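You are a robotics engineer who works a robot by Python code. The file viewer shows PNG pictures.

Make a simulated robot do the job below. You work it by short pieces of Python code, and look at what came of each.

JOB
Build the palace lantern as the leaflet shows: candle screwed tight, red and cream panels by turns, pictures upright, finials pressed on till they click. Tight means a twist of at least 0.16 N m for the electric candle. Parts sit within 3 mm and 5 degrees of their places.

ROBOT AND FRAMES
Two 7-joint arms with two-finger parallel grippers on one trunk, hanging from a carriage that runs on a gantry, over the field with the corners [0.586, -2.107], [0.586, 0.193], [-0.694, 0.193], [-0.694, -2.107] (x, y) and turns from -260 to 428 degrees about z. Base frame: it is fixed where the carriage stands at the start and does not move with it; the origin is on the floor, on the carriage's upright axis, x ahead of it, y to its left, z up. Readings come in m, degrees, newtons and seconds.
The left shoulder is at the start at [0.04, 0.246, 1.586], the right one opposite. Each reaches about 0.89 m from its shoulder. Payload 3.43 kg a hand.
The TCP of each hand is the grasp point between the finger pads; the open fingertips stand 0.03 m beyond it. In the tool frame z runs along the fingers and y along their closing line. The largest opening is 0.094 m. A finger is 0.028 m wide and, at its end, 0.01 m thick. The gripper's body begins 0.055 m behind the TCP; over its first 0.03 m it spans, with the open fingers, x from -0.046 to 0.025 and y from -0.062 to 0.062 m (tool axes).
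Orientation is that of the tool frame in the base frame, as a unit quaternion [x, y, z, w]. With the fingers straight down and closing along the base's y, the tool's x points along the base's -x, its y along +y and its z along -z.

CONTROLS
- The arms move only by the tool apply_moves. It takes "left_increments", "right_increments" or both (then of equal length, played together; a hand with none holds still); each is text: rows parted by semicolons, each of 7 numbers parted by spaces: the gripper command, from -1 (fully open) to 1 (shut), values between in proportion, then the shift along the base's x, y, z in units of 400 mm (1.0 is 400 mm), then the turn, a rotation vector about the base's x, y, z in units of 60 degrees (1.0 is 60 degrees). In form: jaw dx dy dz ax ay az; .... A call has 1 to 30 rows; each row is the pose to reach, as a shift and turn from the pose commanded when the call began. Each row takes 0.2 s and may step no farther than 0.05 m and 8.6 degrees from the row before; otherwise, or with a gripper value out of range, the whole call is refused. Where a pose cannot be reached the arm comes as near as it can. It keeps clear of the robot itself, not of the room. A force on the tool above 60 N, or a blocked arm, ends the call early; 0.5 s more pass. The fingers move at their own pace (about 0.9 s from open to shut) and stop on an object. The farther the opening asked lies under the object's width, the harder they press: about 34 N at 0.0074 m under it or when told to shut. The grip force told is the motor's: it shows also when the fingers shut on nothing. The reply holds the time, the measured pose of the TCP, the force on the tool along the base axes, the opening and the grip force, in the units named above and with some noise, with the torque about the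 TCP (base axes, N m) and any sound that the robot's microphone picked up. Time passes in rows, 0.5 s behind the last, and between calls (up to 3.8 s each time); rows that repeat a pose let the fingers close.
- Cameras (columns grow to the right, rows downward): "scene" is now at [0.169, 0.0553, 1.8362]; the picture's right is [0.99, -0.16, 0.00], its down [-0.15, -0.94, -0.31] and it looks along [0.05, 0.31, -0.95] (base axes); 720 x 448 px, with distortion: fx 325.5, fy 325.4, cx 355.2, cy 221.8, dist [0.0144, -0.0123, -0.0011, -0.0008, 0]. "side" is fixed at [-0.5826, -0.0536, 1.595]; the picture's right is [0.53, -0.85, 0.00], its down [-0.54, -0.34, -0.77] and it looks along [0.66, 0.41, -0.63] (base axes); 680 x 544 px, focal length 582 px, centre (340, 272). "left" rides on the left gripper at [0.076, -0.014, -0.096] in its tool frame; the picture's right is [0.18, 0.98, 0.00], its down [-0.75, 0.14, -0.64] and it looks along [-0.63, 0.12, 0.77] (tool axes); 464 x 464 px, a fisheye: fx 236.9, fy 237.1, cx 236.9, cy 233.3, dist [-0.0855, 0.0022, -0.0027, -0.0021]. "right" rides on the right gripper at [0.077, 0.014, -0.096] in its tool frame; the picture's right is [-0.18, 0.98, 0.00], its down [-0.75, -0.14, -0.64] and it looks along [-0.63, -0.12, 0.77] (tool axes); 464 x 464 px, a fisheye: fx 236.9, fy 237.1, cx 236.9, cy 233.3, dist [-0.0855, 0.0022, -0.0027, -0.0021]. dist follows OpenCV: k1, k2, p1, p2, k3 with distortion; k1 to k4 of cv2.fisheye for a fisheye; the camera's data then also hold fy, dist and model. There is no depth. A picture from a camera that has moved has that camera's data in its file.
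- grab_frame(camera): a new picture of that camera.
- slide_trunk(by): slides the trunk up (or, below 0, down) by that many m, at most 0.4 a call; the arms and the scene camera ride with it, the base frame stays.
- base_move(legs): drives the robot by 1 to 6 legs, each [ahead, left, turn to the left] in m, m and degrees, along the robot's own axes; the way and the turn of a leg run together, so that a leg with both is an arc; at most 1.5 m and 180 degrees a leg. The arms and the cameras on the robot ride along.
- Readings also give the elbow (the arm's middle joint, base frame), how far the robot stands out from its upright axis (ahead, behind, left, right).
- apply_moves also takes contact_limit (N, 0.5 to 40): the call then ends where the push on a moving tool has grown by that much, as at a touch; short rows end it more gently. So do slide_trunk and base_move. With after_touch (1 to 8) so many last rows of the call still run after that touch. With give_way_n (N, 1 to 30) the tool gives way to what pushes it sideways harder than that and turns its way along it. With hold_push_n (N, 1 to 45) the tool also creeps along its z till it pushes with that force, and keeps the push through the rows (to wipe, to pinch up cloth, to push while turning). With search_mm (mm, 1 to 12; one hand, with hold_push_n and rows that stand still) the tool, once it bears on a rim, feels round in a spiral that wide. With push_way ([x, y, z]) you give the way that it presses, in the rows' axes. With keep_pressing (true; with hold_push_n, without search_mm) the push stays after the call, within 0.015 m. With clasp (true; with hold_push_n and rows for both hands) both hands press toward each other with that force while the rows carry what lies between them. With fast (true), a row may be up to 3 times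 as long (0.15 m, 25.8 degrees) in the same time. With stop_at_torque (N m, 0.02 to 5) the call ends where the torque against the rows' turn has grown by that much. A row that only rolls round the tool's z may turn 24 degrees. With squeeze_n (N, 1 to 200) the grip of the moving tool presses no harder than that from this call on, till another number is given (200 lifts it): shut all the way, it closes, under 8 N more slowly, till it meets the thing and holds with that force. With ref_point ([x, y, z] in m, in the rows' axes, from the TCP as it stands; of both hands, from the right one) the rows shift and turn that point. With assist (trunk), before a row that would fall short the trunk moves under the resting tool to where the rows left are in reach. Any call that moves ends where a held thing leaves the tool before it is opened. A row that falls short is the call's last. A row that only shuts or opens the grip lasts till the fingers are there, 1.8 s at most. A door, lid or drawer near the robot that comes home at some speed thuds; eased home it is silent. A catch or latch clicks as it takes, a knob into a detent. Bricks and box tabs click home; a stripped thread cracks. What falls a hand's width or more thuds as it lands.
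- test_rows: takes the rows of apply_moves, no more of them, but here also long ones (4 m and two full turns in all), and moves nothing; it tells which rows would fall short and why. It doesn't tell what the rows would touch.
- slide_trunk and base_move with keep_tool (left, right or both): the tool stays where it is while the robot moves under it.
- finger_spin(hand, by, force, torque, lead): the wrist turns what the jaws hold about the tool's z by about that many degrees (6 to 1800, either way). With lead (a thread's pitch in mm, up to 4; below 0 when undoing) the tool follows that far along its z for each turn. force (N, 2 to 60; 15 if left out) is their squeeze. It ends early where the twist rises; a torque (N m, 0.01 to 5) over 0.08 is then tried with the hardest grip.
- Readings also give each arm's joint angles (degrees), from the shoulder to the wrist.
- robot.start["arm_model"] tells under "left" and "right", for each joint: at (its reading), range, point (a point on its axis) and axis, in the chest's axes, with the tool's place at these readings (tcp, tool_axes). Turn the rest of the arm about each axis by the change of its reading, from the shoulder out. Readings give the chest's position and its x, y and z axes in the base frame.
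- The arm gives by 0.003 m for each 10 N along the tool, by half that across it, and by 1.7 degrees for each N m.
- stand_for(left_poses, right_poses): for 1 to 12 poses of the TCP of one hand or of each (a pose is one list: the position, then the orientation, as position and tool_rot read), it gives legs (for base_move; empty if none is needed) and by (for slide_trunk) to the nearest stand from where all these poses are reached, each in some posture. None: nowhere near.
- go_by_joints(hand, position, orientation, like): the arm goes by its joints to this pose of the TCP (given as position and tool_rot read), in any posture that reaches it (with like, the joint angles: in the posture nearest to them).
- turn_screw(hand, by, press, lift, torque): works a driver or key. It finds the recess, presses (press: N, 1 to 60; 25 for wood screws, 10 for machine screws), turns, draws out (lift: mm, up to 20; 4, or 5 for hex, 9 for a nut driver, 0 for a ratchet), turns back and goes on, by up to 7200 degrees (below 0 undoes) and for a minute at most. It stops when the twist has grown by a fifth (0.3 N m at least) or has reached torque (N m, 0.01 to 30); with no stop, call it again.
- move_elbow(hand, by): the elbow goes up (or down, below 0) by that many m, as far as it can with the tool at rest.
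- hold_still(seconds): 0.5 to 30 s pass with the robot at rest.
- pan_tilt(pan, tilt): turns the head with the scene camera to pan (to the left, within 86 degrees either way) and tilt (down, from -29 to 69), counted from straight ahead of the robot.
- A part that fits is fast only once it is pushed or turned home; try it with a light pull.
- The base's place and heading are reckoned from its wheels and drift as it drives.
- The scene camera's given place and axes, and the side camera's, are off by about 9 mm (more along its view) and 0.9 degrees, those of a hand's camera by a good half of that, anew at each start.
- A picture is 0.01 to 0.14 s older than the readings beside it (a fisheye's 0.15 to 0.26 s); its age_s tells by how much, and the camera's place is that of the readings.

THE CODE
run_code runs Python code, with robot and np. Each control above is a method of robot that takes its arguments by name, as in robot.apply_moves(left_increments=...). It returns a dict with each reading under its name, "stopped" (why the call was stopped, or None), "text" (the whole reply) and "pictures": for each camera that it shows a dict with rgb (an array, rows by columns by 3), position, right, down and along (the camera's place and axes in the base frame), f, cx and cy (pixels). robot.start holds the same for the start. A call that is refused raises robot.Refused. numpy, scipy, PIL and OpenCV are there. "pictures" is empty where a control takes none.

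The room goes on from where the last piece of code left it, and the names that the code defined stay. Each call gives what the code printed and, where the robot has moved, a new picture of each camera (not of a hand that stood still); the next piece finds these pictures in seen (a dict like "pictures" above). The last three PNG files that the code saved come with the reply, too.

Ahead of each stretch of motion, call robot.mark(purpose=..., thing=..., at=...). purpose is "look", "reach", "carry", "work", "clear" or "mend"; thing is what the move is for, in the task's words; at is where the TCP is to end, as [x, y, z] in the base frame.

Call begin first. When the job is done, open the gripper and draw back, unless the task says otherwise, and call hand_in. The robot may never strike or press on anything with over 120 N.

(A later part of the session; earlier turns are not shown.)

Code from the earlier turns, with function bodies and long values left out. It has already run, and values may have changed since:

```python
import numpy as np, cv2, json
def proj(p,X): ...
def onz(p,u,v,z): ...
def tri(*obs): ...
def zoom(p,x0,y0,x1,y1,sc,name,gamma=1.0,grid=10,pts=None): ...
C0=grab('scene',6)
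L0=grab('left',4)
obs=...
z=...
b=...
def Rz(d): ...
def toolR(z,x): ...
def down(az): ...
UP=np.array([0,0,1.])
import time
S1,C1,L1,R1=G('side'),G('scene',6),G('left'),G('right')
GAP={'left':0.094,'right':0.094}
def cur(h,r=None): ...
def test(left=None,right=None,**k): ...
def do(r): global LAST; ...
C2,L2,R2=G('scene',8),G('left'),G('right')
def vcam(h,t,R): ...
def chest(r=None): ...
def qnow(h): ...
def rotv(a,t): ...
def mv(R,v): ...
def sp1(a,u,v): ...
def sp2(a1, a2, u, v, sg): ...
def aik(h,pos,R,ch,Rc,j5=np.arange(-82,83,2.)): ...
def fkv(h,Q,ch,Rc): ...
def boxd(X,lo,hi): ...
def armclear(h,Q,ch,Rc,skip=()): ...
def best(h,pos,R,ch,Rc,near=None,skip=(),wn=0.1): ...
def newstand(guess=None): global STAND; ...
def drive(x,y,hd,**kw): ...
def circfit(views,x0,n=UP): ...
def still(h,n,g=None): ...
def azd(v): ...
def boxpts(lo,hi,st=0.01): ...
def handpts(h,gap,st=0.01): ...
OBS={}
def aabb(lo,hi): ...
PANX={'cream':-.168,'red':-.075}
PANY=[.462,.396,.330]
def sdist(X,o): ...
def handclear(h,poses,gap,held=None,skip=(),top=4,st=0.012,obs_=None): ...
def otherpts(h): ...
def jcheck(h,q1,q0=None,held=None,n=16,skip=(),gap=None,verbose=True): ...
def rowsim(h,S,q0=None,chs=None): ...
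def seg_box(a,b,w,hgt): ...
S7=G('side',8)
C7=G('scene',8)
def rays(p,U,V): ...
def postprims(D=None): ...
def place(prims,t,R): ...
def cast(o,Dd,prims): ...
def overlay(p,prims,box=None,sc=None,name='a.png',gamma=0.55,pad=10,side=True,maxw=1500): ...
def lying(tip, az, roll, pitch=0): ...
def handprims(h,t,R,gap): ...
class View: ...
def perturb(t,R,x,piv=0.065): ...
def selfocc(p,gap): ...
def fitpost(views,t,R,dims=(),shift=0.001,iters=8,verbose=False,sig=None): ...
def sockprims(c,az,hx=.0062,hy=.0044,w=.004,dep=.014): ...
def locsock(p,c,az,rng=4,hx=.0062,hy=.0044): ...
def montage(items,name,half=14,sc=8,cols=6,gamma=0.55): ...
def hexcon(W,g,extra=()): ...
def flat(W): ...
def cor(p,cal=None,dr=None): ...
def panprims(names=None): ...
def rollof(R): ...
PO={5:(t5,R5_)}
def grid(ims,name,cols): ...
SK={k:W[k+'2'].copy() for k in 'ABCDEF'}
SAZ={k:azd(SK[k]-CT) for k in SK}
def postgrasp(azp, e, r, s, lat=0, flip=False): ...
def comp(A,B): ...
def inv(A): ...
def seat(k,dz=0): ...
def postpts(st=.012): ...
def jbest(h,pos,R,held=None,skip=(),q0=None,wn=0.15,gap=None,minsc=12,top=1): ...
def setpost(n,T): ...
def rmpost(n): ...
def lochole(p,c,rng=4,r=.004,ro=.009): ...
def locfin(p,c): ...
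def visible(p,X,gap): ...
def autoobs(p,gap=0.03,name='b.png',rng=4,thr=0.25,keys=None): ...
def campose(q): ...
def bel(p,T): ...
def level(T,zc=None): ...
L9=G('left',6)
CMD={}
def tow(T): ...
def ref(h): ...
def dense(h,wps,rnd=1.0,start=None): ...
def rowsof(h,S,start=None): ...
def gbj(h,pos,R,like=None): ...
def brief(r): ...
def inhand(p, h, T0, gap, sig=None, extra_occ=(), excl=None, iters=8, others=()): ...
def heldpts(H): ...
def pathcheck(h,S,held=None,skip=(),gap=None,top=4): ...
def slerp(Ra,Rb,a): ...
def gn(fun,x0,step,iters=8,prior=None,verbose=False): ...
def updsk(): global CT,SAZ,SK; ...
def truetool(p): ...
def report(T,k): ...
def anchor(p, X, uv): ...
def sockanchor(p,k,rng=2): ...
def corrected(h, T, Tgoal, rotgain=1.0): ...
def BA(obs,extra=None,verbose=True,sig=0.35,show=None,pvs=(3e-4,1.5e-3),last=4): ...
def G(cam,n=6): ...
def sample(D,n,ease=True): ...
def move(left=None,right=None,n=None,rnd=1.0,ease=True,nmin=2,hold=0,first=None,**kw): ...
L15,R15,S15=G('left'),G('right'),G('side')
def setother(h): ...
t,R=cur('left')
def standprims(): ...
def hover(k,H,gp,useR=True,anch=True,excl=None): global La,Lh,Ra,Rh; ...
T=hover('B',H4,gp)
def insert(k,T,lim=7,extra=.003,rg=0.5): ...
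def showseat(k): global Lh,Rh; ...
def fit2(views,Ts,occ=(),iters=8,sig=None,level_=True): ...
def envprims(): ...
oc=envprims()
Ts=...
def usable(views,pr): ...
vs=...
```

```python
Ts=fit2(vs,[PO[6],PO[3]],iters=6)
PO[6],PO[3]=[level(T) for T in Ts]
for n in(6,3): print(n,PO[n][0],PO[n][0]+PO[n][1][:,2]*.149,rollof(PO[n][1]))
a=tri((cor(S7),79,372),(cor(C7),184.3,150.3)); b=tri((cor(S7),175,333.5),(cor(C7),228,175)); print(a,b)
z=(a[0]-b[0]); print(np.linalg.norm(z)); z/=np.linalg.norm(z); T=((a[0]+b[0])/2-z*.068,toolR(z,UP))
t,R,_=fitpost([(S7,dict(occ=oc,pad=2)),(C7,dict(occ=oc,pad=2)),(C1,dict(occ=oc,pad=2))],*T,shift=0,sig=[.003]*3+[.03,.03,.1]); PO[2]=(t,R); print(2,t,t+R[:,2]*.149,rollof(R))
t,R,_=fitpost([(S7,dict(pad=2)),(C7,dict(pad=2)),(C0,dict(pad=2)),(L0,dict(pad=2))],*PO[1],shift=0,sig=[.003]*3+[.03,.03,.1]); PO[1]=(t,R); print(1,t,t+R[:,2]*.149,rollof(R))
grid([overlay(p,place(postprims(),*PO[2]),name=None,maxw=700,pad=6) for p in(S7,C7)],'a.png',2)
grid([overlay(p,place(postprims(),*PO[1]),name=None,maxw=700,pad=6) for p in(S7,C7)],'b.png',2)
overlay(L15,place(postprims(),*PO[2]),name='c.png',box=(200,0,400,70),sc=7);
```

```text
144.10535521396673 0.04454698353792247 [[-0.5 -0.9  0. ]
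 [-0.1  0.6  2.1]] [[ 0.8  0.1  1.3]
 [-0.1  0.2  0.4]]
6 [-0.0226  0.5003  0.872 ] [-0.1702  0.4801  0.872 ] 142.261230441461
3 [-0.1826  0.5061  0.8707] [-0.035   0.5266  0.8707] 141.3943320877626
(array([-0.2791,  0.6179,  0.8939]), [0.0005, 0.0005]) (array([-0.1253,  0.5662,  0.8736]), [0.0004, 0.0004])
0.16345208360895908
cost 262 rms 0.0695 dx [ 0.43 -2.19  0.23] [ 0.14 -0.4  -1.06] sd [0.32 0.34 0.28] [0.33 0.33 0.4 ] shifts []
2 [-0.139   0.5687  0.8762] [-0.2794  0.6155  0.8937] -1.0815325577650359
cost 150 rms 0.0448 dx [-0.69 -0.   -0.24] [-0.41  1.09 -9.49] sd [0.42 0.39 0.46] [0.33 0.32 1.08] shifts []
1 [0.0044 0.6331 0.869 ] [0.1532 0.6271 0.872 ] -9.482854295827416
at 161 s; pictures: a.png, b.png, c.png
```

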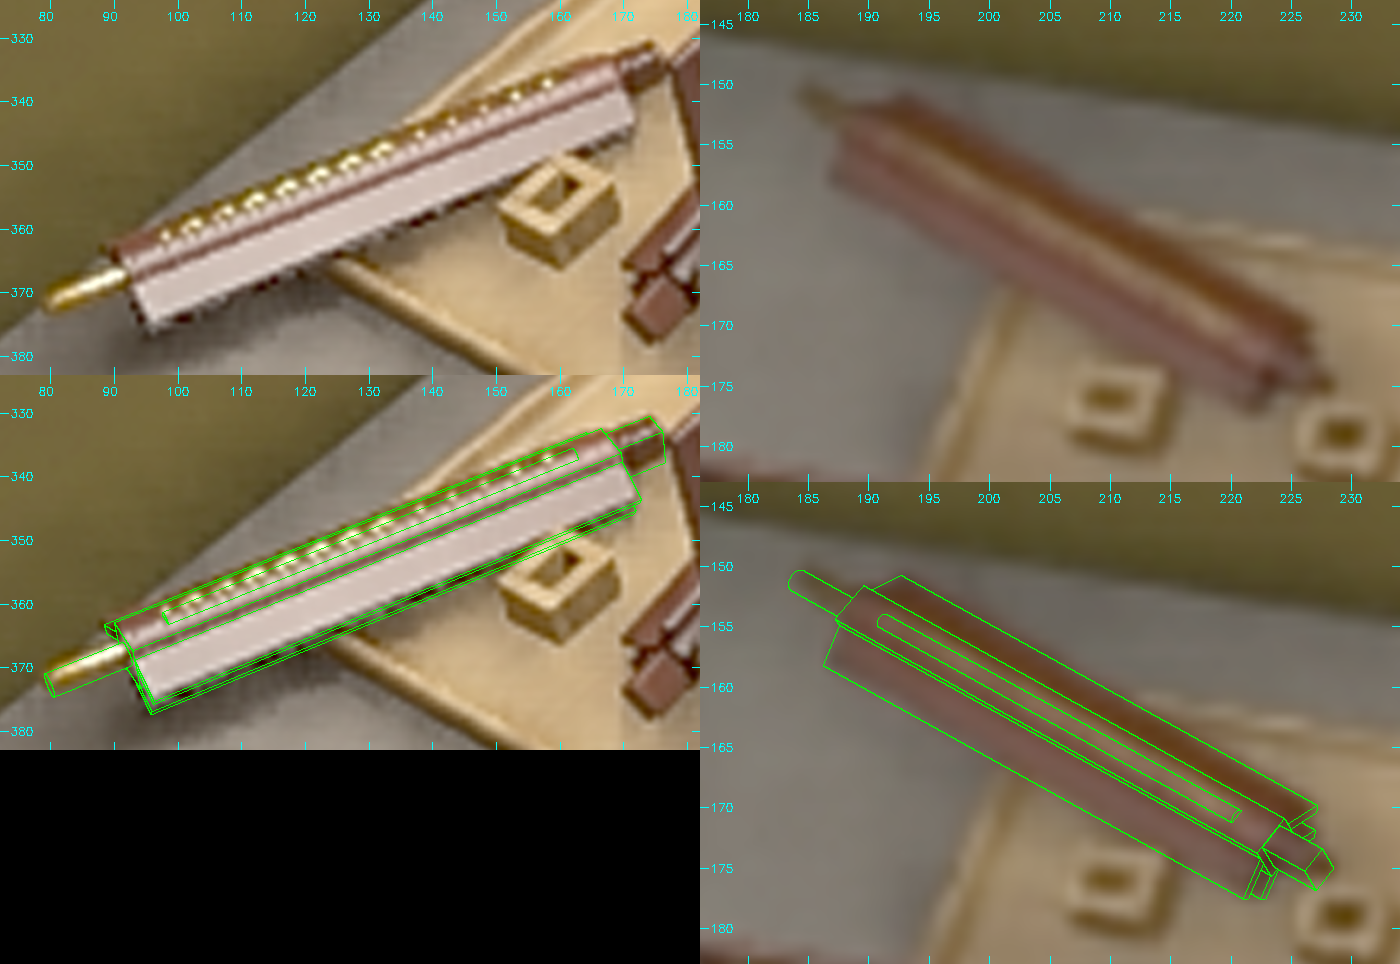

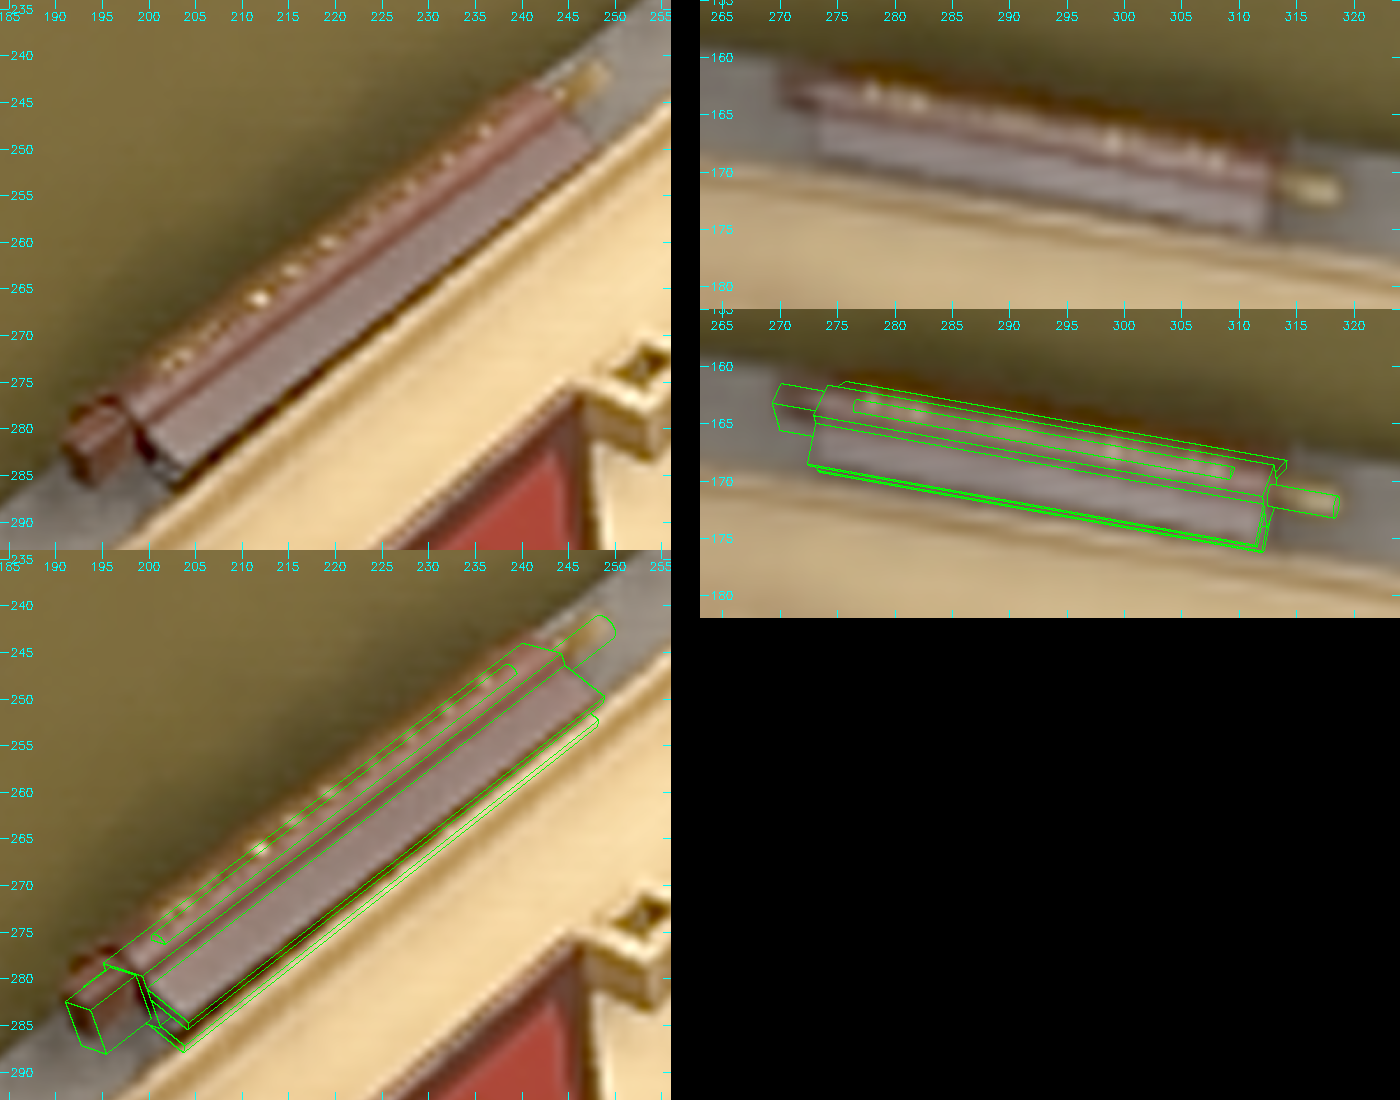

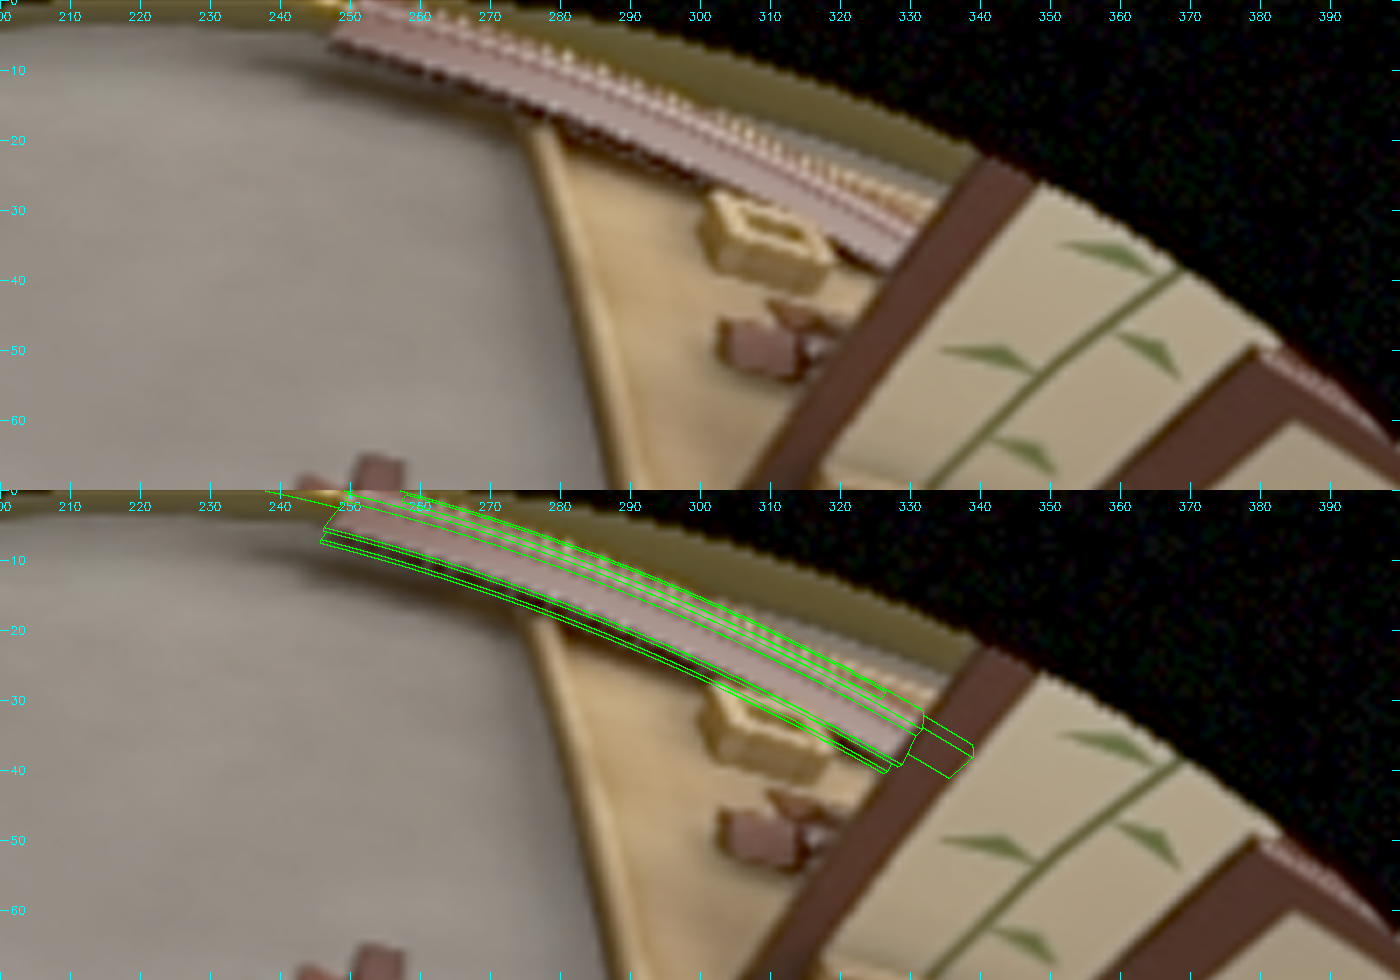

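```python
for p,pts in((S7,[(0,436),(100,357.5),(176,296.5),(262,229),(292,204)]),(C7,[(180,146.3),(225,153.6),(265,159.5)]),(L15,[(210,3.3),(240,4.2)])):
    g_=p['rgb'].astype(float); out=[]
    for u,v in pts:
        u=int(u); vs_=np.arange(max(0,int(v)-5),int(v)+6); col=g_[vs_,u]; s=col[:,2]/np.maximum(col[:,0],1); m=(s[:2].mean()+s[-2:].mean())/2; i=np.argmax(s>m); vv=vs_[i-1]+(m-s[i-1])/(s[i]-s[i-1]); out.append(onz(cor(p),u,vv,.858)[:2].round(4))
    print(p['cam'],out)
PO[1]=level((PO[1][0],toolR(PO[1][1][:,2],UP)),.8715)
for n in(1,2,3,6): setpost(n,PO[n])
OBS['rimB']=aabb([-.222,.603,.85],[.24,.612,.869]); OBS['rimL']=aabb([-.222,.11,.85],[-.213,.612,.869])
for x in PANX.values():
    for y in PANY: OBS['rack%.2f_%.2f'%(x,y)]=aabb([x-.025,y-.007,.86],[x+.025,y+.007,.883])
print(PO[2][1][:,1],PO[3][1][:,1])
for nm,n,args,gap in [('p3',3,(-120,e,.006,s),.022) for e in(35,45) for s in(.105,.115)]+[('p2',2,(a,e,-.009,s),.044) for a in(-8,-15) for e,s in((90,.075),(75,.06),(90,.06))]+[('p1',1,(a,e,-.004,.147),.014) for a in(22,30,36) for e in(90,)]:
    tp,Rp=comp(PO[n],postgrasp(*args)); print(nm,args,[(k,v[0]) for k,v in handclear('left',[(tp,Rp)],gap,top=4,st=.006,skip=('post%d'%n,'pin%d'%n,'post6','pin6','table'))])
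```

```text
side [array([-0.405 ,  0.6539]), array([-0.2181,  0.6541]), array([-0.0375,  0.6528]), array([0.2292, 0.6524]), array([0.3431, 0.652 ])]
scene [array([-0.3255,  0.6528]), array([-0.1699,  0.653 ]), array([-0.0334,  0.653 ])]
left [array([-0.3206,  0.6553]), array([-0.2705,  0.6549])]
[0.3182 0.9478 0.0187] [-0.1077  0.774  -0.624 ]
p3 (-120, 35, 0.006, 0.105) [(('tip', 'tray'), 0.0066), (('tip', 'hold3'), 0.0087), (('body', 'tray'), 0.0126), (('finger', 'red1'), 0.0135)]
p3 (-120, 35, 0.006, 0.115) [(('tip', 'hold3'), 0.0036), (('tip', 'tray'), 0.0066), (('body', 'crown3'), 0.0098), (('body', 'tray'), 0.0126)]
p3 (-120, 45, 0.006, 0.105) [(('tip', 'tray'), 0.0066), (('tip', 'hold3'), 0.0083), (('cam', 'red1'), 0.0087), (('finger', 'red1'), 0.0097)]
p3 (-120, 45, 0.006, 0.115) [(('tip', 'hold3'), 0.0035), (('tip', 'tray'), 0.0066), (('finger', 'red1'), 0.0131), (('cam', 'red1'), 0.0158)]
p2 (-8, 90, -0.009, 0.075) [(('tip', 'rimL'), 0.0012), (('body', 'wall'), 0.0018), (('tip', 'tray'), 0.0075), (('tip', 'rimB'), 0.009)]
p2 (-8, 75, -0.009, 0.06) [(('body', 'wall'), -0.002), (('tip', 'rimL'), 0.002), (('tip', 'hold5'), 0.0062), (('tip', 'tray'), 0.009)]
p2 (-8, 90, -0.009, 0.06) [(('tip', 'rimL'), 0.0014), (('tip', 'hold5'), 0.0054), (('tip', 'tray'), 0.0058), (('body', 'wall'), 0.0065)]
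p2 (-15, 90, -0.009, 0.075) [(('tip', 'rimL'), -0.002), (('tip', 'tray'), 0.004), (('tip', 'rimB'), 0.0118), (('body', 'wall'), 0.0121)]
p2 (-15, 75, -0.009, 0.06) [(('tip', 'rimL'), -0.0016), (('tip', 'tray'), 0.0054), (('tip', 'hold5'), 0.0067), (('body', 'wall'), 0.0071)]
p2 (-15, 90, -0.009, 0.06) [(('tip', 'rimL'), -0.0018), (('tip', 'tray'), 0.0022), (('tip', 'hold5'), 0.0054), (('tip', 'rimB'), 0.0101)]
p1 (22, 90, -0.004, 0.147) [(('body', 'wall'), -0.0033), (('tip', 'rimB'), -0.0018), (('tip', 'tray'), 0.0023), (('tip', 'wall'), 0.0071)]
p1 (30, 90, -0.004, 0.147) [(('tip', 'rimB'), -0.0022), (('tip', 'tray'), 0.0025), (('tip', 'wall'), 0.0076), (('body', 'wall'), 0.0106)]
p1 (36, 90, -0.004, 0.147) [(('tip', 'rimB'), -0.0017), (('tip', 'tray'), 0.0021), (('tip', 'wall'), 0.0082), (('finger', 'rimB'), 0.0089)]
at 161 s; pictures: none, as the robot has not moved
```

```python
J5c=np.arange(-80,81,8.)
def score(h,T,ch,Rc,skip=('lantern',)):
    Q=aik(h,T[0],T[1],ch,Rc,J5c)
    if not len(Q): return -99
    env,body,mg=armclear(h,Q,ch,Rc,skip); return float(np.minimum(np.minimum(np.minimum(env*700,body*500),mg),np.minimum((Q[:,1]+8)*1.5,25)).max())
g6=postgrasp(-120,110,.006,.015); g3=postgrasp(-120,42,.006,.109); g2=postgrasp(-11,90,-.008,.075); g1=postgrasp(28,90,-.003,.147)
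T6d=level(lying([0.055,0.215,0.872],-5,141),.872)
tasks={'p6':comp(PO[6],g6),'put6':comp(T6d,g6),'re6':comp(T6d,postgrasp(-120,55,.006,.108)),'p3':comp(PO[3],g3),'p2':comp(PO[2],g2),'p1':comp(PO[1],g1),
 '6C':comp(seat('C'),postgrasp(-120,55,.006,.108)),'3D':comp(seat('D'),g3),'2E':comp(seat('E'),g2),'1F':comp(seat('F'),g1)}
TR=cur('right'); res=[]; t0=time.time()
for x in(0.15,0.25,0.35,0.45):
  for y in(-0.12,-0.03,0.06,0.14):
    for hd in(60,75,90,105,120):
      for z in(1.44,1.53):
        ch=np.array([x,y,z]); Rc=Rz(hd); s6=score('left',tasks['p6'],ch,Rc)
        if s6<5: continue
        res.append(((x,y,hd,z),[round(score('left',T,ch,Rc)) for T in tasks.values()],round(score('right',TR,ch,Rc))))
print(time.time()-t0,list(tasks))
for r_ in sorted(res,key=lambda r:-sum(min(max(v,-5),12) for v in r[1]+[r[2]]))[:22]: print(r_)
```

```text
3.113725185394287 ['p6', 'put6', 're6', 'p3', 'p2', 'p1', '6C', '3D', '2E', '1F']
((0.25, -0.12, 60, 1.44), [8, 12, 18, 23, 25, 25, 25, 25, 25, 25], 25)
((0.15, -0.12, 60, 1.44), [7, 18, 18, 16, 25, 25, 25, 25, 25, 25], 24)
((0.15, -0.03, 60, 1.53), [8, 10, 17, 24, 25, 25, 17, 25, 25, 25], 25)
((0.25, -0.03, 75, 1.53), [8, 15, 16, 25, 25, 25, 4, 25, 25, 25], 25)
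((0.25, -0.03, 60, 1.53), [8, 12, 17, 25, 25, 25, -18, 25, 25, 25], 25)
((0.35, -0.12, 60, 1.44), [8, 12, 15, 25, -99, 25, 18, 20, 25, 25], 25)
((0.35, -0.03, 60, 1.53), [8, 16, 16, 25, 14, 25, -18, 25, 25, 25], 25)
((0.35, 0.06, 90, 1.53), [8, 12, 12, 25, 25, 25, -33, 18, 25, 25], 25)
((0.45, -0.12, 60, 1.44), [8, 17, 13, 25, -99, 25, 11, 16, 25, 25], 14)
((0.25, -0.03, 75, 1.44), [5, 4, 17, 15, 25, 25, 4, 25, 19, 25], 25)
((0.45, 0.14, 75, 1.53), [8, 23, 10, 25, 25, 25, -24, 15, 25, 25], 25)
((0.25, -0.03, 90, 1.44), [8, 4, 17, 25, 25, 25, -2, 25, 18, 25], 25)
((0.45, 0.14, 60, 1.53), [8, 20, 6, 25, 12, 25, -25, 16, 25, 24], 25)
((0.25, 0.06, 75, 1.53), [8, 4, 15, 23, 25, 25, -33, 16, 25, 25], 25)
((0.25, 0.06, 90, 1.53), [8, 4, 15, 25, 25, 25, -36, 18, 25, 25], 25)
((0.35, -0.03, 75, 1.44), [8, 4, 14, 25, 25, 25, -14, 19, 25, 25], 25)
((0.35, 0.06, 75, 1.53), [8, 15, 13, 25, 25, 25, -30, 4, 25, 25], 25)
((0.25, 0.06, 60, 1.53), [8, 8, 11, 21, 25, 25, -24, 8, 25, 25], 25)
((0.45, 0.14, 90, 1.53), [8, 15, 10, 25, 21, 25, -23, 5, 25, 25], 22)
((0.15, -0.03, 75, 1.53), [6, -2, 17, 25, 25, 23, 0, 25, 20, 25], 25)
((0.35, -0.03, 60, 1.44), [7, 3, 14, 24, 25, 25, -18, 11, 25, 25], 25)
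((0.35, 0.06, 60, 1.53), [8, 15, 11, 25, 25, 25, -35, 2, 25, 25], 25)
at 161 s; pictures: none, as the robot has not moved
```

```python
def ride(T,st):
    ch,Rc=chest(); A=(np.array([st[0],st[1],st[3]]),Rz(st[2])); return comp(A,comp(inv((ch,Rc)),T))
ch,Rc=chest()
for st in((0.23,-0.10,62,1.465),(0.24,-0.08,63,1.47),(0.22,-0.09,62,1.48)):
    c=np.array([st[0],st[1],st[3]]); Tr=ride(TR,st[:3]+(ch[2],)); print(st,[round(score('left',T,c,Rz(st[2]))) for T in tasks.values()],Tr[0],proj(cor(vcam('right',*Tr)),[SK[k] for k in 'CDEF']).round().tolist())
t,R=cur('left'); GAP['left']=.05
tp,Rp=tasks['p6']; print(azd(Rp[:,0]),Rp[:,2])
LW=[(t-R[:,2]*.06,R,.05),(np.array([.30,.25,1.14]),slerp(R,down(-60),.4),.04),(np.array([.05,.33,1.14]),down(-20),.02)]
S=test(LW); pathcheck('left',S,gap=.05); GAP['left']=0
```

```text
(0.23, -0.1, 62, 1.465) [8, 12, 18, 24, 25, 25, 24, 25, 25, 25] [0.6095 0.2438 0.9853] [[316.0, 105.0], [356.0, 57.0], [402.0, 86.0], [411.0, 141.0]]
(0.24, -0.08, 63, 1.47) [8, 6, 17, 23, 25, 25, 7, 25, 25, 25] [0.6135 0.2704 0.9853] [[312.0, 81.0], [352.0, 40.0], [399.0, 71.0], [411.0, 127.0]]
(0.22, -0.09, 62, 1.48) [8, 12, 18, 25, 25, 25, 22, 25, 25, 25] [0.5995 0.2538 0.9853] [[304.0, 98.0], [347.0, 50.0], [396.0, 79.0], [407.0, 137.0]]
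-0.03686278899097996 [-0.2904 -0.3992 -0.8697]
rows 20 left hand would fall short: row 17, 18, 19, 20 (row 17: joint 6 at its end (1 is at the shoulder); short by 0.006 m and 2.0 degrees; another posture of the arm reaches the last pose; with assist the robot looks for a place from which the rows are in reach)
[(('tip', 'postB'), (0.0107, 0)), (('finger', 'postA'), (0.0184, 0)), (('tip', 'postA'), (0.0192, 0)), (('tip', 'pinB'), (0.0232, 0))]
at 161 s; pictures: scene, side
```

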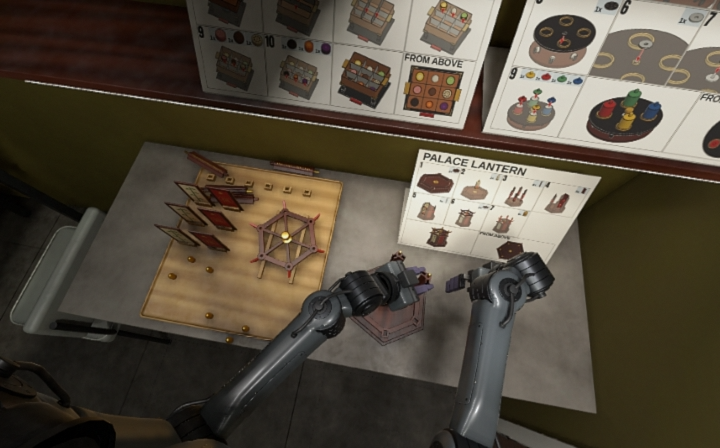

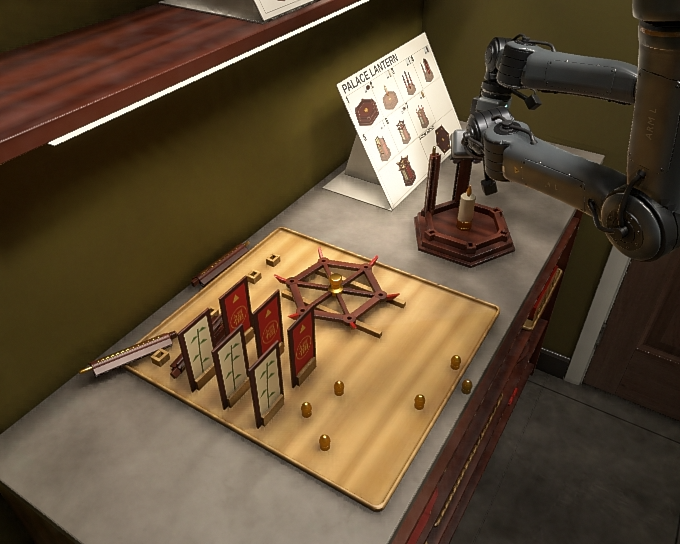

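```python
GAP['left']=.05
LW=[(t-R[:,2]*.06,R,.05),(np.array([.30,.25,1.11]),slerp(R,down(-60),.4),.04),(np.array([.08,.33,1.07]),down(-5),.02)]
S=test(LW); pathcheck('left',S,gap=.05)
robot.mark(purpose='reach',thing='post',at=tasks['p6'][0].tolist())
move(LW,first=.05)
do(robot.slide_trunk(by=-0.06,keep_tool='right')); CMD.clear()
SHOWR=True; drive(0.23,-0.10,62); SHOWR=False
Ln,Rn,Cn=G('left'),G('right'),G('scene'); print(chest()[0],azd(chest()[1][:,0]))
autoobs(Ln,.02,name='a.png',rng=6); autoobs(Rn,.094,name='b.png',rng=6,keys=['C2','D2','E2','F2'])
```

```text
rows 22 every row is in reach
[(('tip', 'postB'), (0.0104, 0)), (('finger', 'postA'), (0.0182, 0)), (('tip', 'postA'), (0.0192, 0)), (('tip', 'pinB'), (0.0231, 0))]
t 166.3 stopped: None
  left [0.0798, 0.3311, 1.07] F [0.0, 0.6, 0.4] T [0.0, -0.03, 0.0] gap 0.02 grip 0.1 q [-6.6, 20.0, -7.7, 111.5, 58.9, -112.7, 54.6]
  left joints allow a turn about the tool's z of: [50.0, -120.0] | chest position: [0.316, -0.1104, 1.5259]
  err mm [0.9 0.  0. ] deg [-0.59 -0.43  0.21]
t 167.9 stopped: None
  left [0.0792, 0.3296, 1.0101] F [-0.3, 0.1, 0.0] T [0.03, 0.01, 0.01] gap 0.02 grip 0.1 q [-6.5, 20.5, -8.2, 111.6, 59.7, -113.0, 54.4]
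  chest position: [0.3172, -0.1107, 1.4649]
t 169.3 stopped: None
  left [0.0919, 0.3821, 1.0098] F [0.2, 0.2, 1.0] T [0.0, 0.01, 0.02] gap 0.02 grip 0.0 q [-6.5, 20.3, -8.1, 111.4, 59.8, -112.9, 54.2]
  right [0.6101, 0.2441, 0.9849] F [0.2, 0.5, 0.0] T [-0.01, 0.01, -0.02] gap 0.094 grip 0.1 q [13.0, -4.2, -9.0, 86.5, 41.4, -105.0, -46.1]
  chest position: [0.231, -0.0986, 1.4663]
[ 0.2314 -0.0999  1.4663] 61.866932319992145
['cr1 0.12 (-0.1 2.1)', 'cr2 0.24 (0.1 1.7)', 'cr3 0.07 (-0.2 1.8)', 'cr4 0.09 (-0.2 1.9)', 'cr5 0.09 (-0.2 2.0)', 'fin1 0.00 (-0.1 -0.6)', 'fin2 0.00 (0.1 1.6)', 'f3 0.00 (-0.5 1.5)', 'f6 0.00 (1.1 1.7)', 'hold1 0.02 (-0.7 1.5)', 'hold2 0.04 (-0.7 1.8)', 'hold3 0.02 (-0.4 1.9)', 'hold4 0.03 (-1.0 2.7)']
['C2 0.03 (0.4 0.3)', 'D2 0.05 (-0.0 0.2)', 'F2 0.32 (3.9 3.7) X']
at 169 s; pictures: scene, right, left, side, a.png, b.png
```

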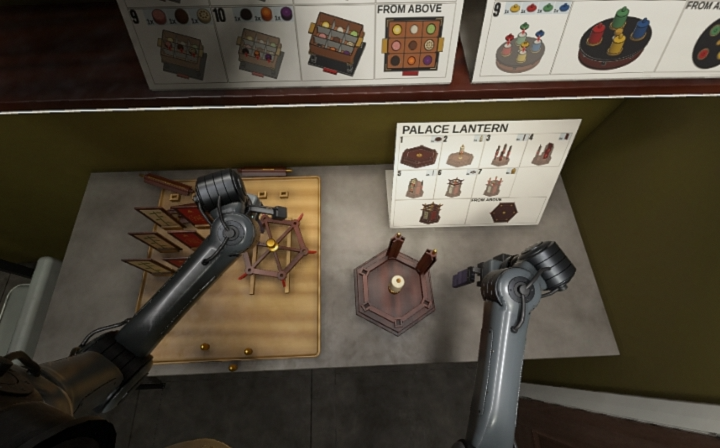

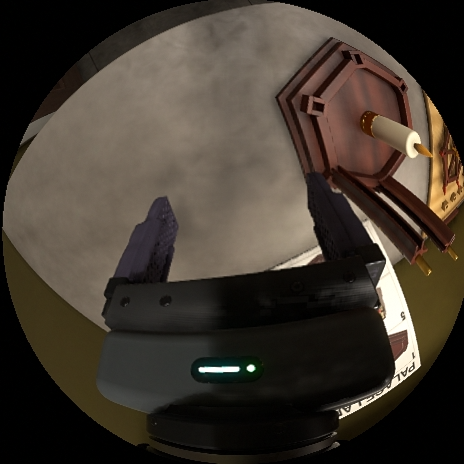

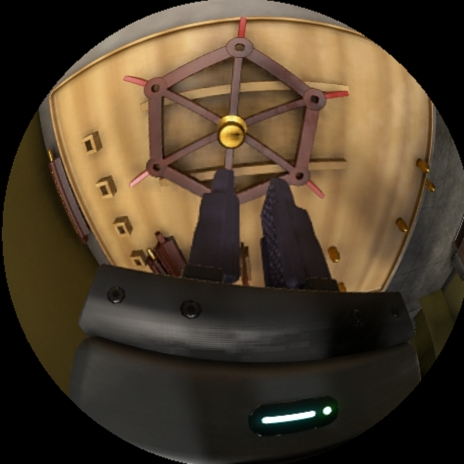

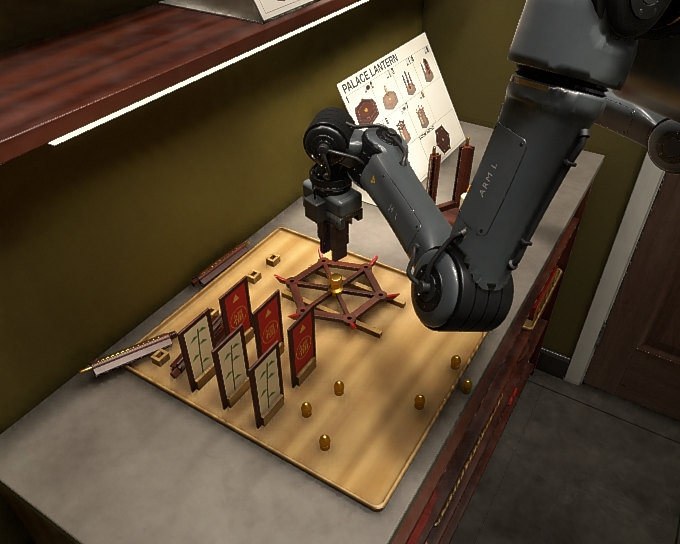

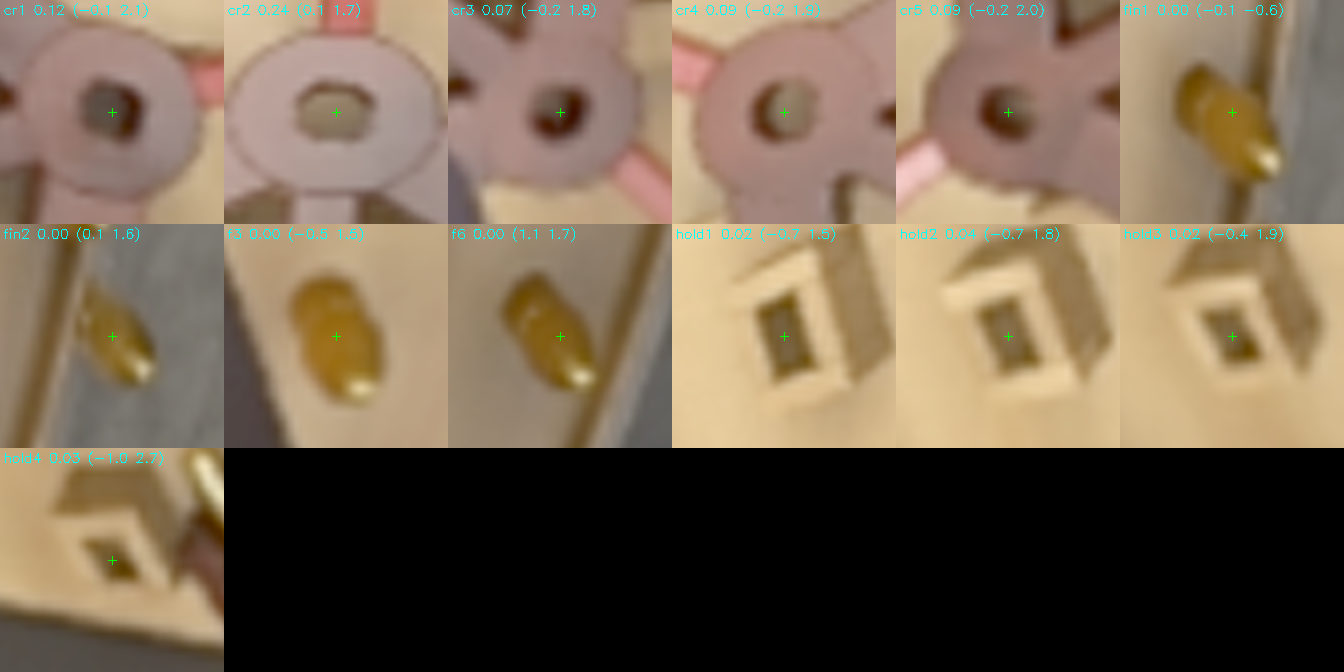

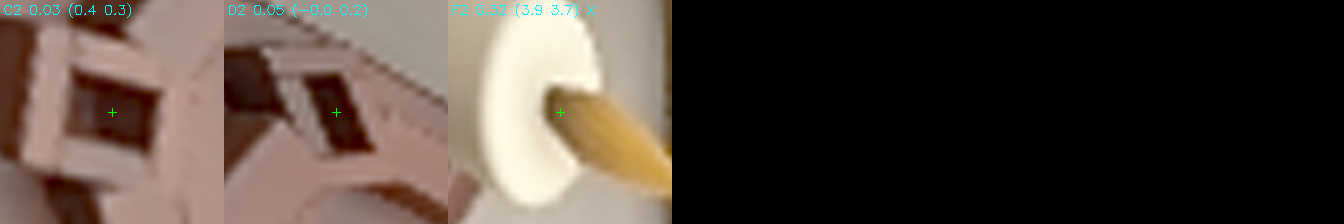

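```python
def drop(p,keys):
    for k in keys: obs[k]=[o for o in obs[k] if o[0] is not p]
drop(Ln,['fin1','fin2','f6']); drop(L9,['fin1']); uv,s,d=locsock(Rn,SK['E'],SAZ['E'],2); print(s,d); obs['E2'].append((Rn,*uv))
Ln['pvs']=(.001,.002); L18,R18=Ln,Rn
W=BA(obs,flat,show=['hold4']); updsk(); setother('left')
overlay(Ln,place(postprims(),*PO[6])+place(postprims(),*PO[3]),name='a.png',box=(135,220,200,285),sc=11)
overlay(Ln,place(postprims(),*PO[1]),name='b.png',box=(40,140,105,250),sc=10)
tp,Rp=tasks['p6']; pre=tp-Rp[:,2]*.05+np.array([.015,-.01,0.0]); print(pre)
S=test([(pre+np.array([.02,-.02,.02]),Rp),(pre,Rp)]); pathcheck('left',S)
q1=jbest('left',pre,Rp)
Q=aik('left',tp,Rp,*chest()); env,body,mg=armclear('left',Q,*chest(),('lantern',))
for q,a,b in list(zip(Q,env,mg))[::4]: print(q.round(),a.round(3),b.round())
```

```text
0.06828410920620927 [-0.1  0.3]
left [-6.23  0.54  9.21] [-0.315 -0.087  0.302]
right [ -1.44   0.43 -11.86] [-0.029  0.234  0.166]
drift 3 [ 1.15 -1.46] -0.072
  L13 2 rms 0.19 [ 0.3  -0.09  0.04] [0.01 0.07 0.08]
  L15 2 rms 0.09 [ 0.04  0.01 -0.04] [-0.    0.03  0.  ]
  L18 10 rms 0.13 [-0.21 -1.02  0.06] [ 0.07  0.07 -0.  ]
  R18 3 rms 0.09 [ 0.07 -0.   -0.06] [0.02 0.03 0.02]
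hold4 [-0.0529  0.5502  0.8793]
[0.0002 0.5243 0.9516]
rows 8 left hand would fall short: row 4 (row 4: joint 6 at its end (1 is at the shoulder); short by 0.01 m and 3.0 degrees; another posture of the arm reaches the last pose; with assist the robot looks for a place from which the rows are in reach)
[(('body', 'wall'), (0.021, 7)), (('tip', 'hold2'), (0.0352, 7)), (('tip', 'red1'), (0.0361, 6)), (('tip', 'post6'), (0.0364, 7))]
q [  25.   21.    3.   53.   16. -110.   89.] score 0.7
dev 0.005 sink 0.000 env 0.001 body 0.151 [(('body', 'wall'), (0.0209, 15)), (('tip', 'hold2'), (0.0352, 15)), (('tip', 'red1'), (0.0354, 13)), (('tip', 'post6'), (0.0364, 15))]
[ 47.  29.  -8.   8. -60. -78. 156.] -0.009 6.0
[ 37.  27.   9.  24. -56. -92. 150.] -0.008 22.0
[ 32.  25.  15.  33. -48. -97. 142.] -0.006 18.0
[ 29.  23.  17.  38. -40. -99. 134.] -0.004 16.0
[  27.   22.   16.   41.  -32. -100.  127.] -0.002 15.0
[  26.   22.   16.   44.  -24. -101.  120.] 0.0 14.0
[  25.   21.   14.   46.  -16. -101.  113.] 0.003 14.0
[  24.   21.   12.   47.   -8. -102.  107.] 0.005 13.0
[  24.   21.   10.   47.    0. -102.  100.] 0.008 13.0
[  24.   21.    8.   47.    8. -102.   94.] 0.01 13.0
[  25.   21.    6.   46.   16. -101.   87.] 0.011 14.0
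[  26.   20.    4.   44.   24. -101.   80.] 0.008 14.0
[  27.   20.    2.   41.   32. -100.   73.] 0.005 15.0
[ 30.  20.   0.  38.  40. -99.  66.] 0.003 16.0
[ 33.  19.  -0.  33.  48. -97.  59.] -0.0 18.0
[ 38.  17.   2.  24.  56. -92.  50.] -0.003 22.0
[ 66.  20. 146.  29.  52.  53. -34.] -0.007 1.0
at 169 s; pictures: scene, side, a.png, b.png
```

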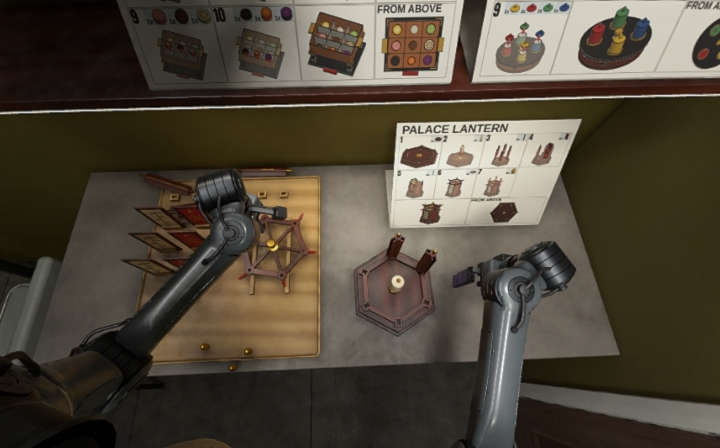

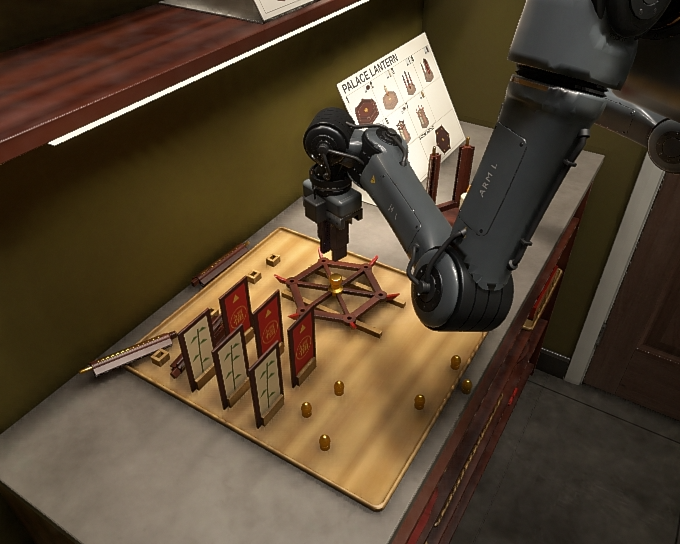

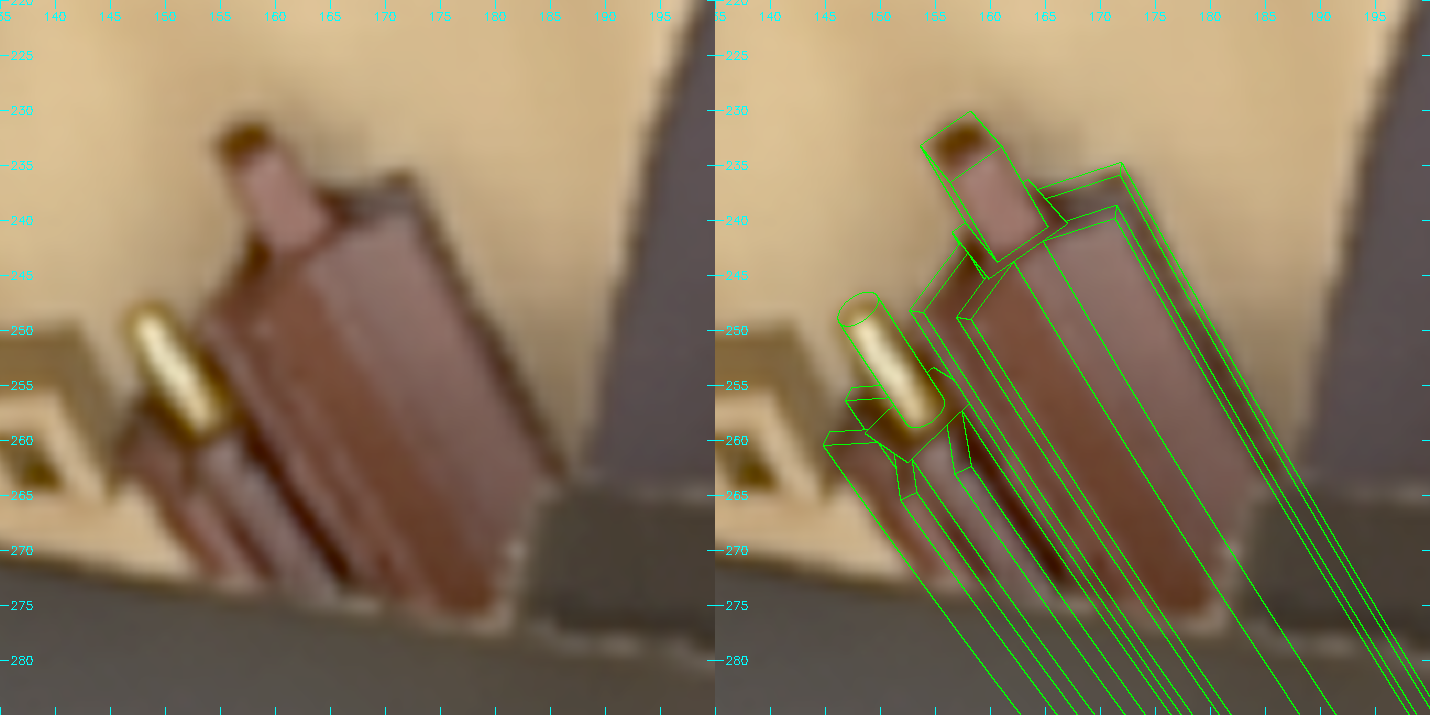

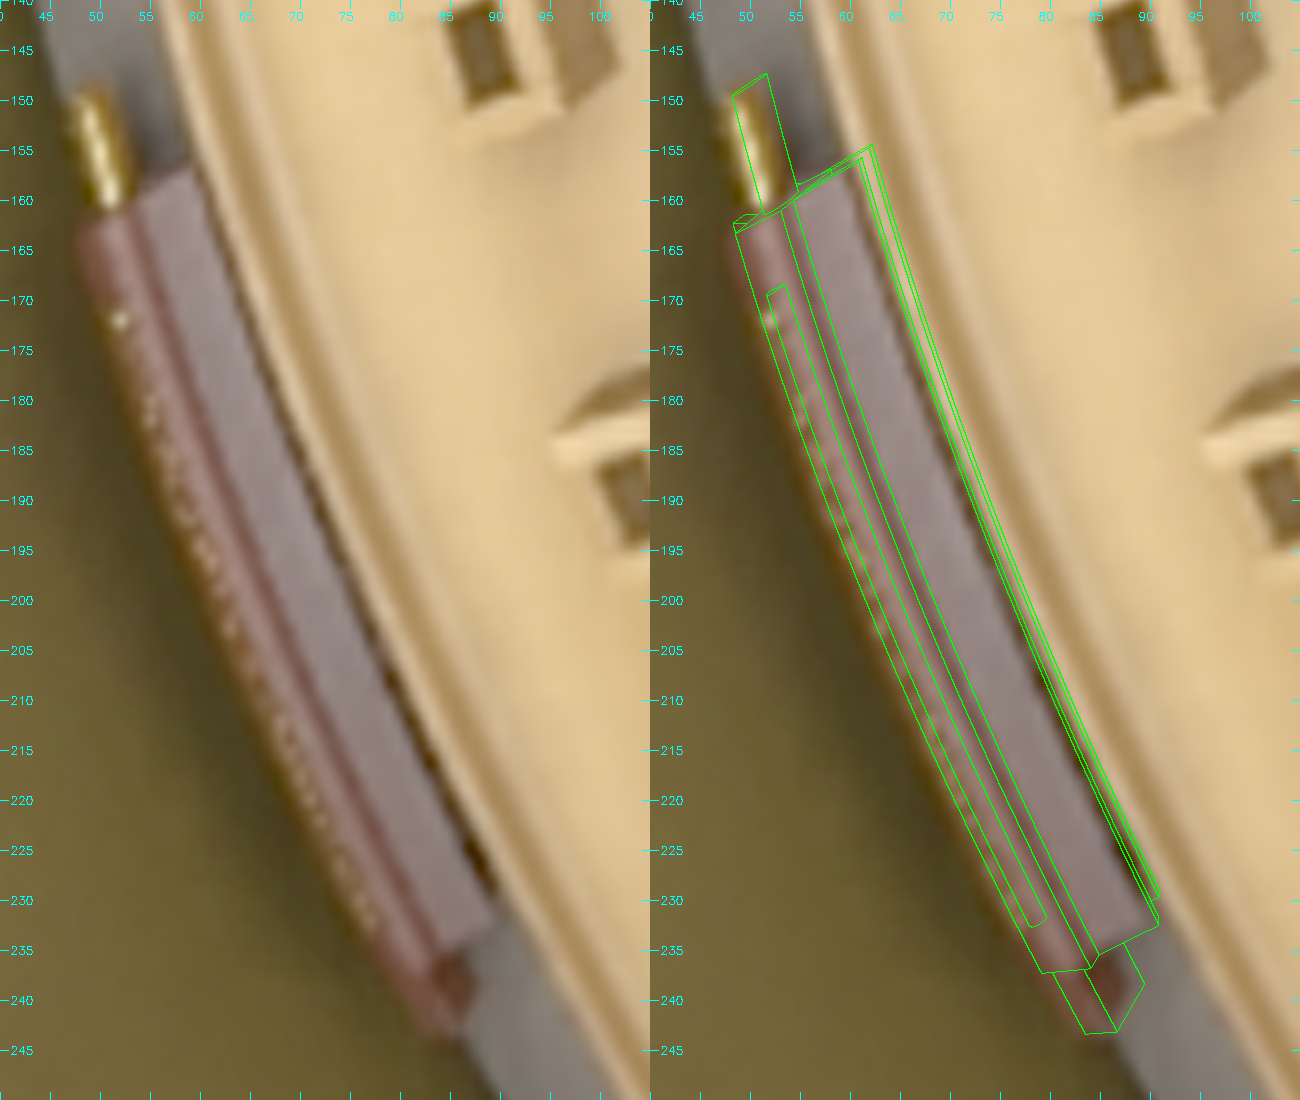

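```python
pre=tp+np.array([.018,.004,.045]); t,R=cur('left')
LW=[(np.array([.06,.46,.985]),slerp(R,Rp,.45)),(pre,Rp,.018)]
S=test(LW,nmin=10); pathcheck('left',S)
```

```text
rows 10 every row is in reach
[(('tip', 'red1'), (0.0245, 7)), (('body', 'wall'), (0.0269, 9)), (('tip', 'post6'), (0.032, 9)), (('finger', 'red1'), (0.0321, 7))]
at 169 s; pictures: scene, side
```

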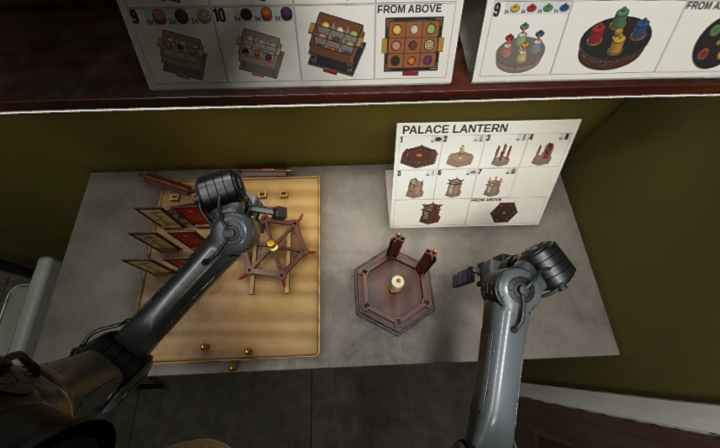

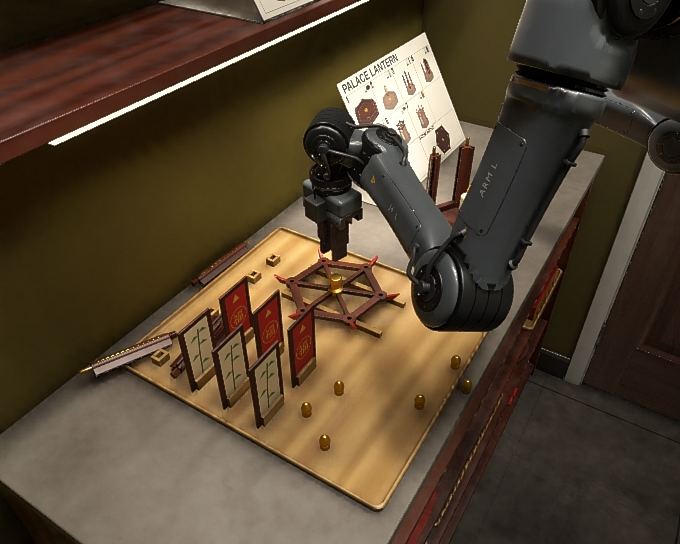

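```python
move(LW,nmin=11)
L19=G('left'); autoobs(L19,.018,name=None); W=BA(obs,flat,last=1)
def armpts(h='left'):
    tcp,Rt,P,A=fkv(h,qnow(h),*chest()); return P[0],A[0]
P_,A_=armpts(); print('wrist',P_[5],'axis',A_[5],'wall gap',.653-(P_[5][1]+.045*abs(A_[5][1])+.04*np.sqrt(1-A_[5][1]**2)))
overlay(L19,place(postprims(),*PO[6])+place(postprims(),*PO[3]),name='a.png',box=(185,130,300,290),sc=6.5);
```

```text
t 172.1 stopped: None
  left [-0.0118, 0.5184, 0.9539] F [0.8, 0.4, 0.6] T [-0.04, 0.02, -0.01] gap 0.018 grip 0.0 q [25.3, 22.5, -3.4, 52.4, 35.1, -111.2, 73.2]
  left joints allow a turn about the tool's z of: [80.0, -140.0] | chest position: [0.2308, -0.0986, 1.4666]
  err mm [ 1.4 -1.1  0.8] deg [ 0.03 -0.16 -0.21]
['cr3 0.12 (1.3 1.0)', 'cr5 0.06 (4.2 1.4)', 'cr6 0.03 (2.2 0.6)', 'fin2 0.00 (1.7 3.0)', 'f6 0.00 (0.5 0.9)', 'hold2 0.13 (4.5 -1.2) X', 'hold3 0.05 (3.5 -1.0)', 'hold4 0.02 (2.6 -0.9)', 'hold5 0.02 (-0.4 1.8)', 'hold6 0.04 (-0.9 1.5)']
left [-6.4   0.71  9.07] [-0.278 -0.046  0.246]
right [ -1.34   0.54 -12.04] [-0.004  0.246  0.136]
drift 3 [ 0.69 -0.69] -0.04
  L19 9 rms 0.44 [-0.31 -0.11  0.09] [ 0.04 -0.03 -0.16]
wrist [0.0445 0.5949 1.1193] axis [ 0.8726  0.2637 -0.4112] wall gap 0.007667732539125893
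at 172 s; pictures: scene, left, side, a.png
```

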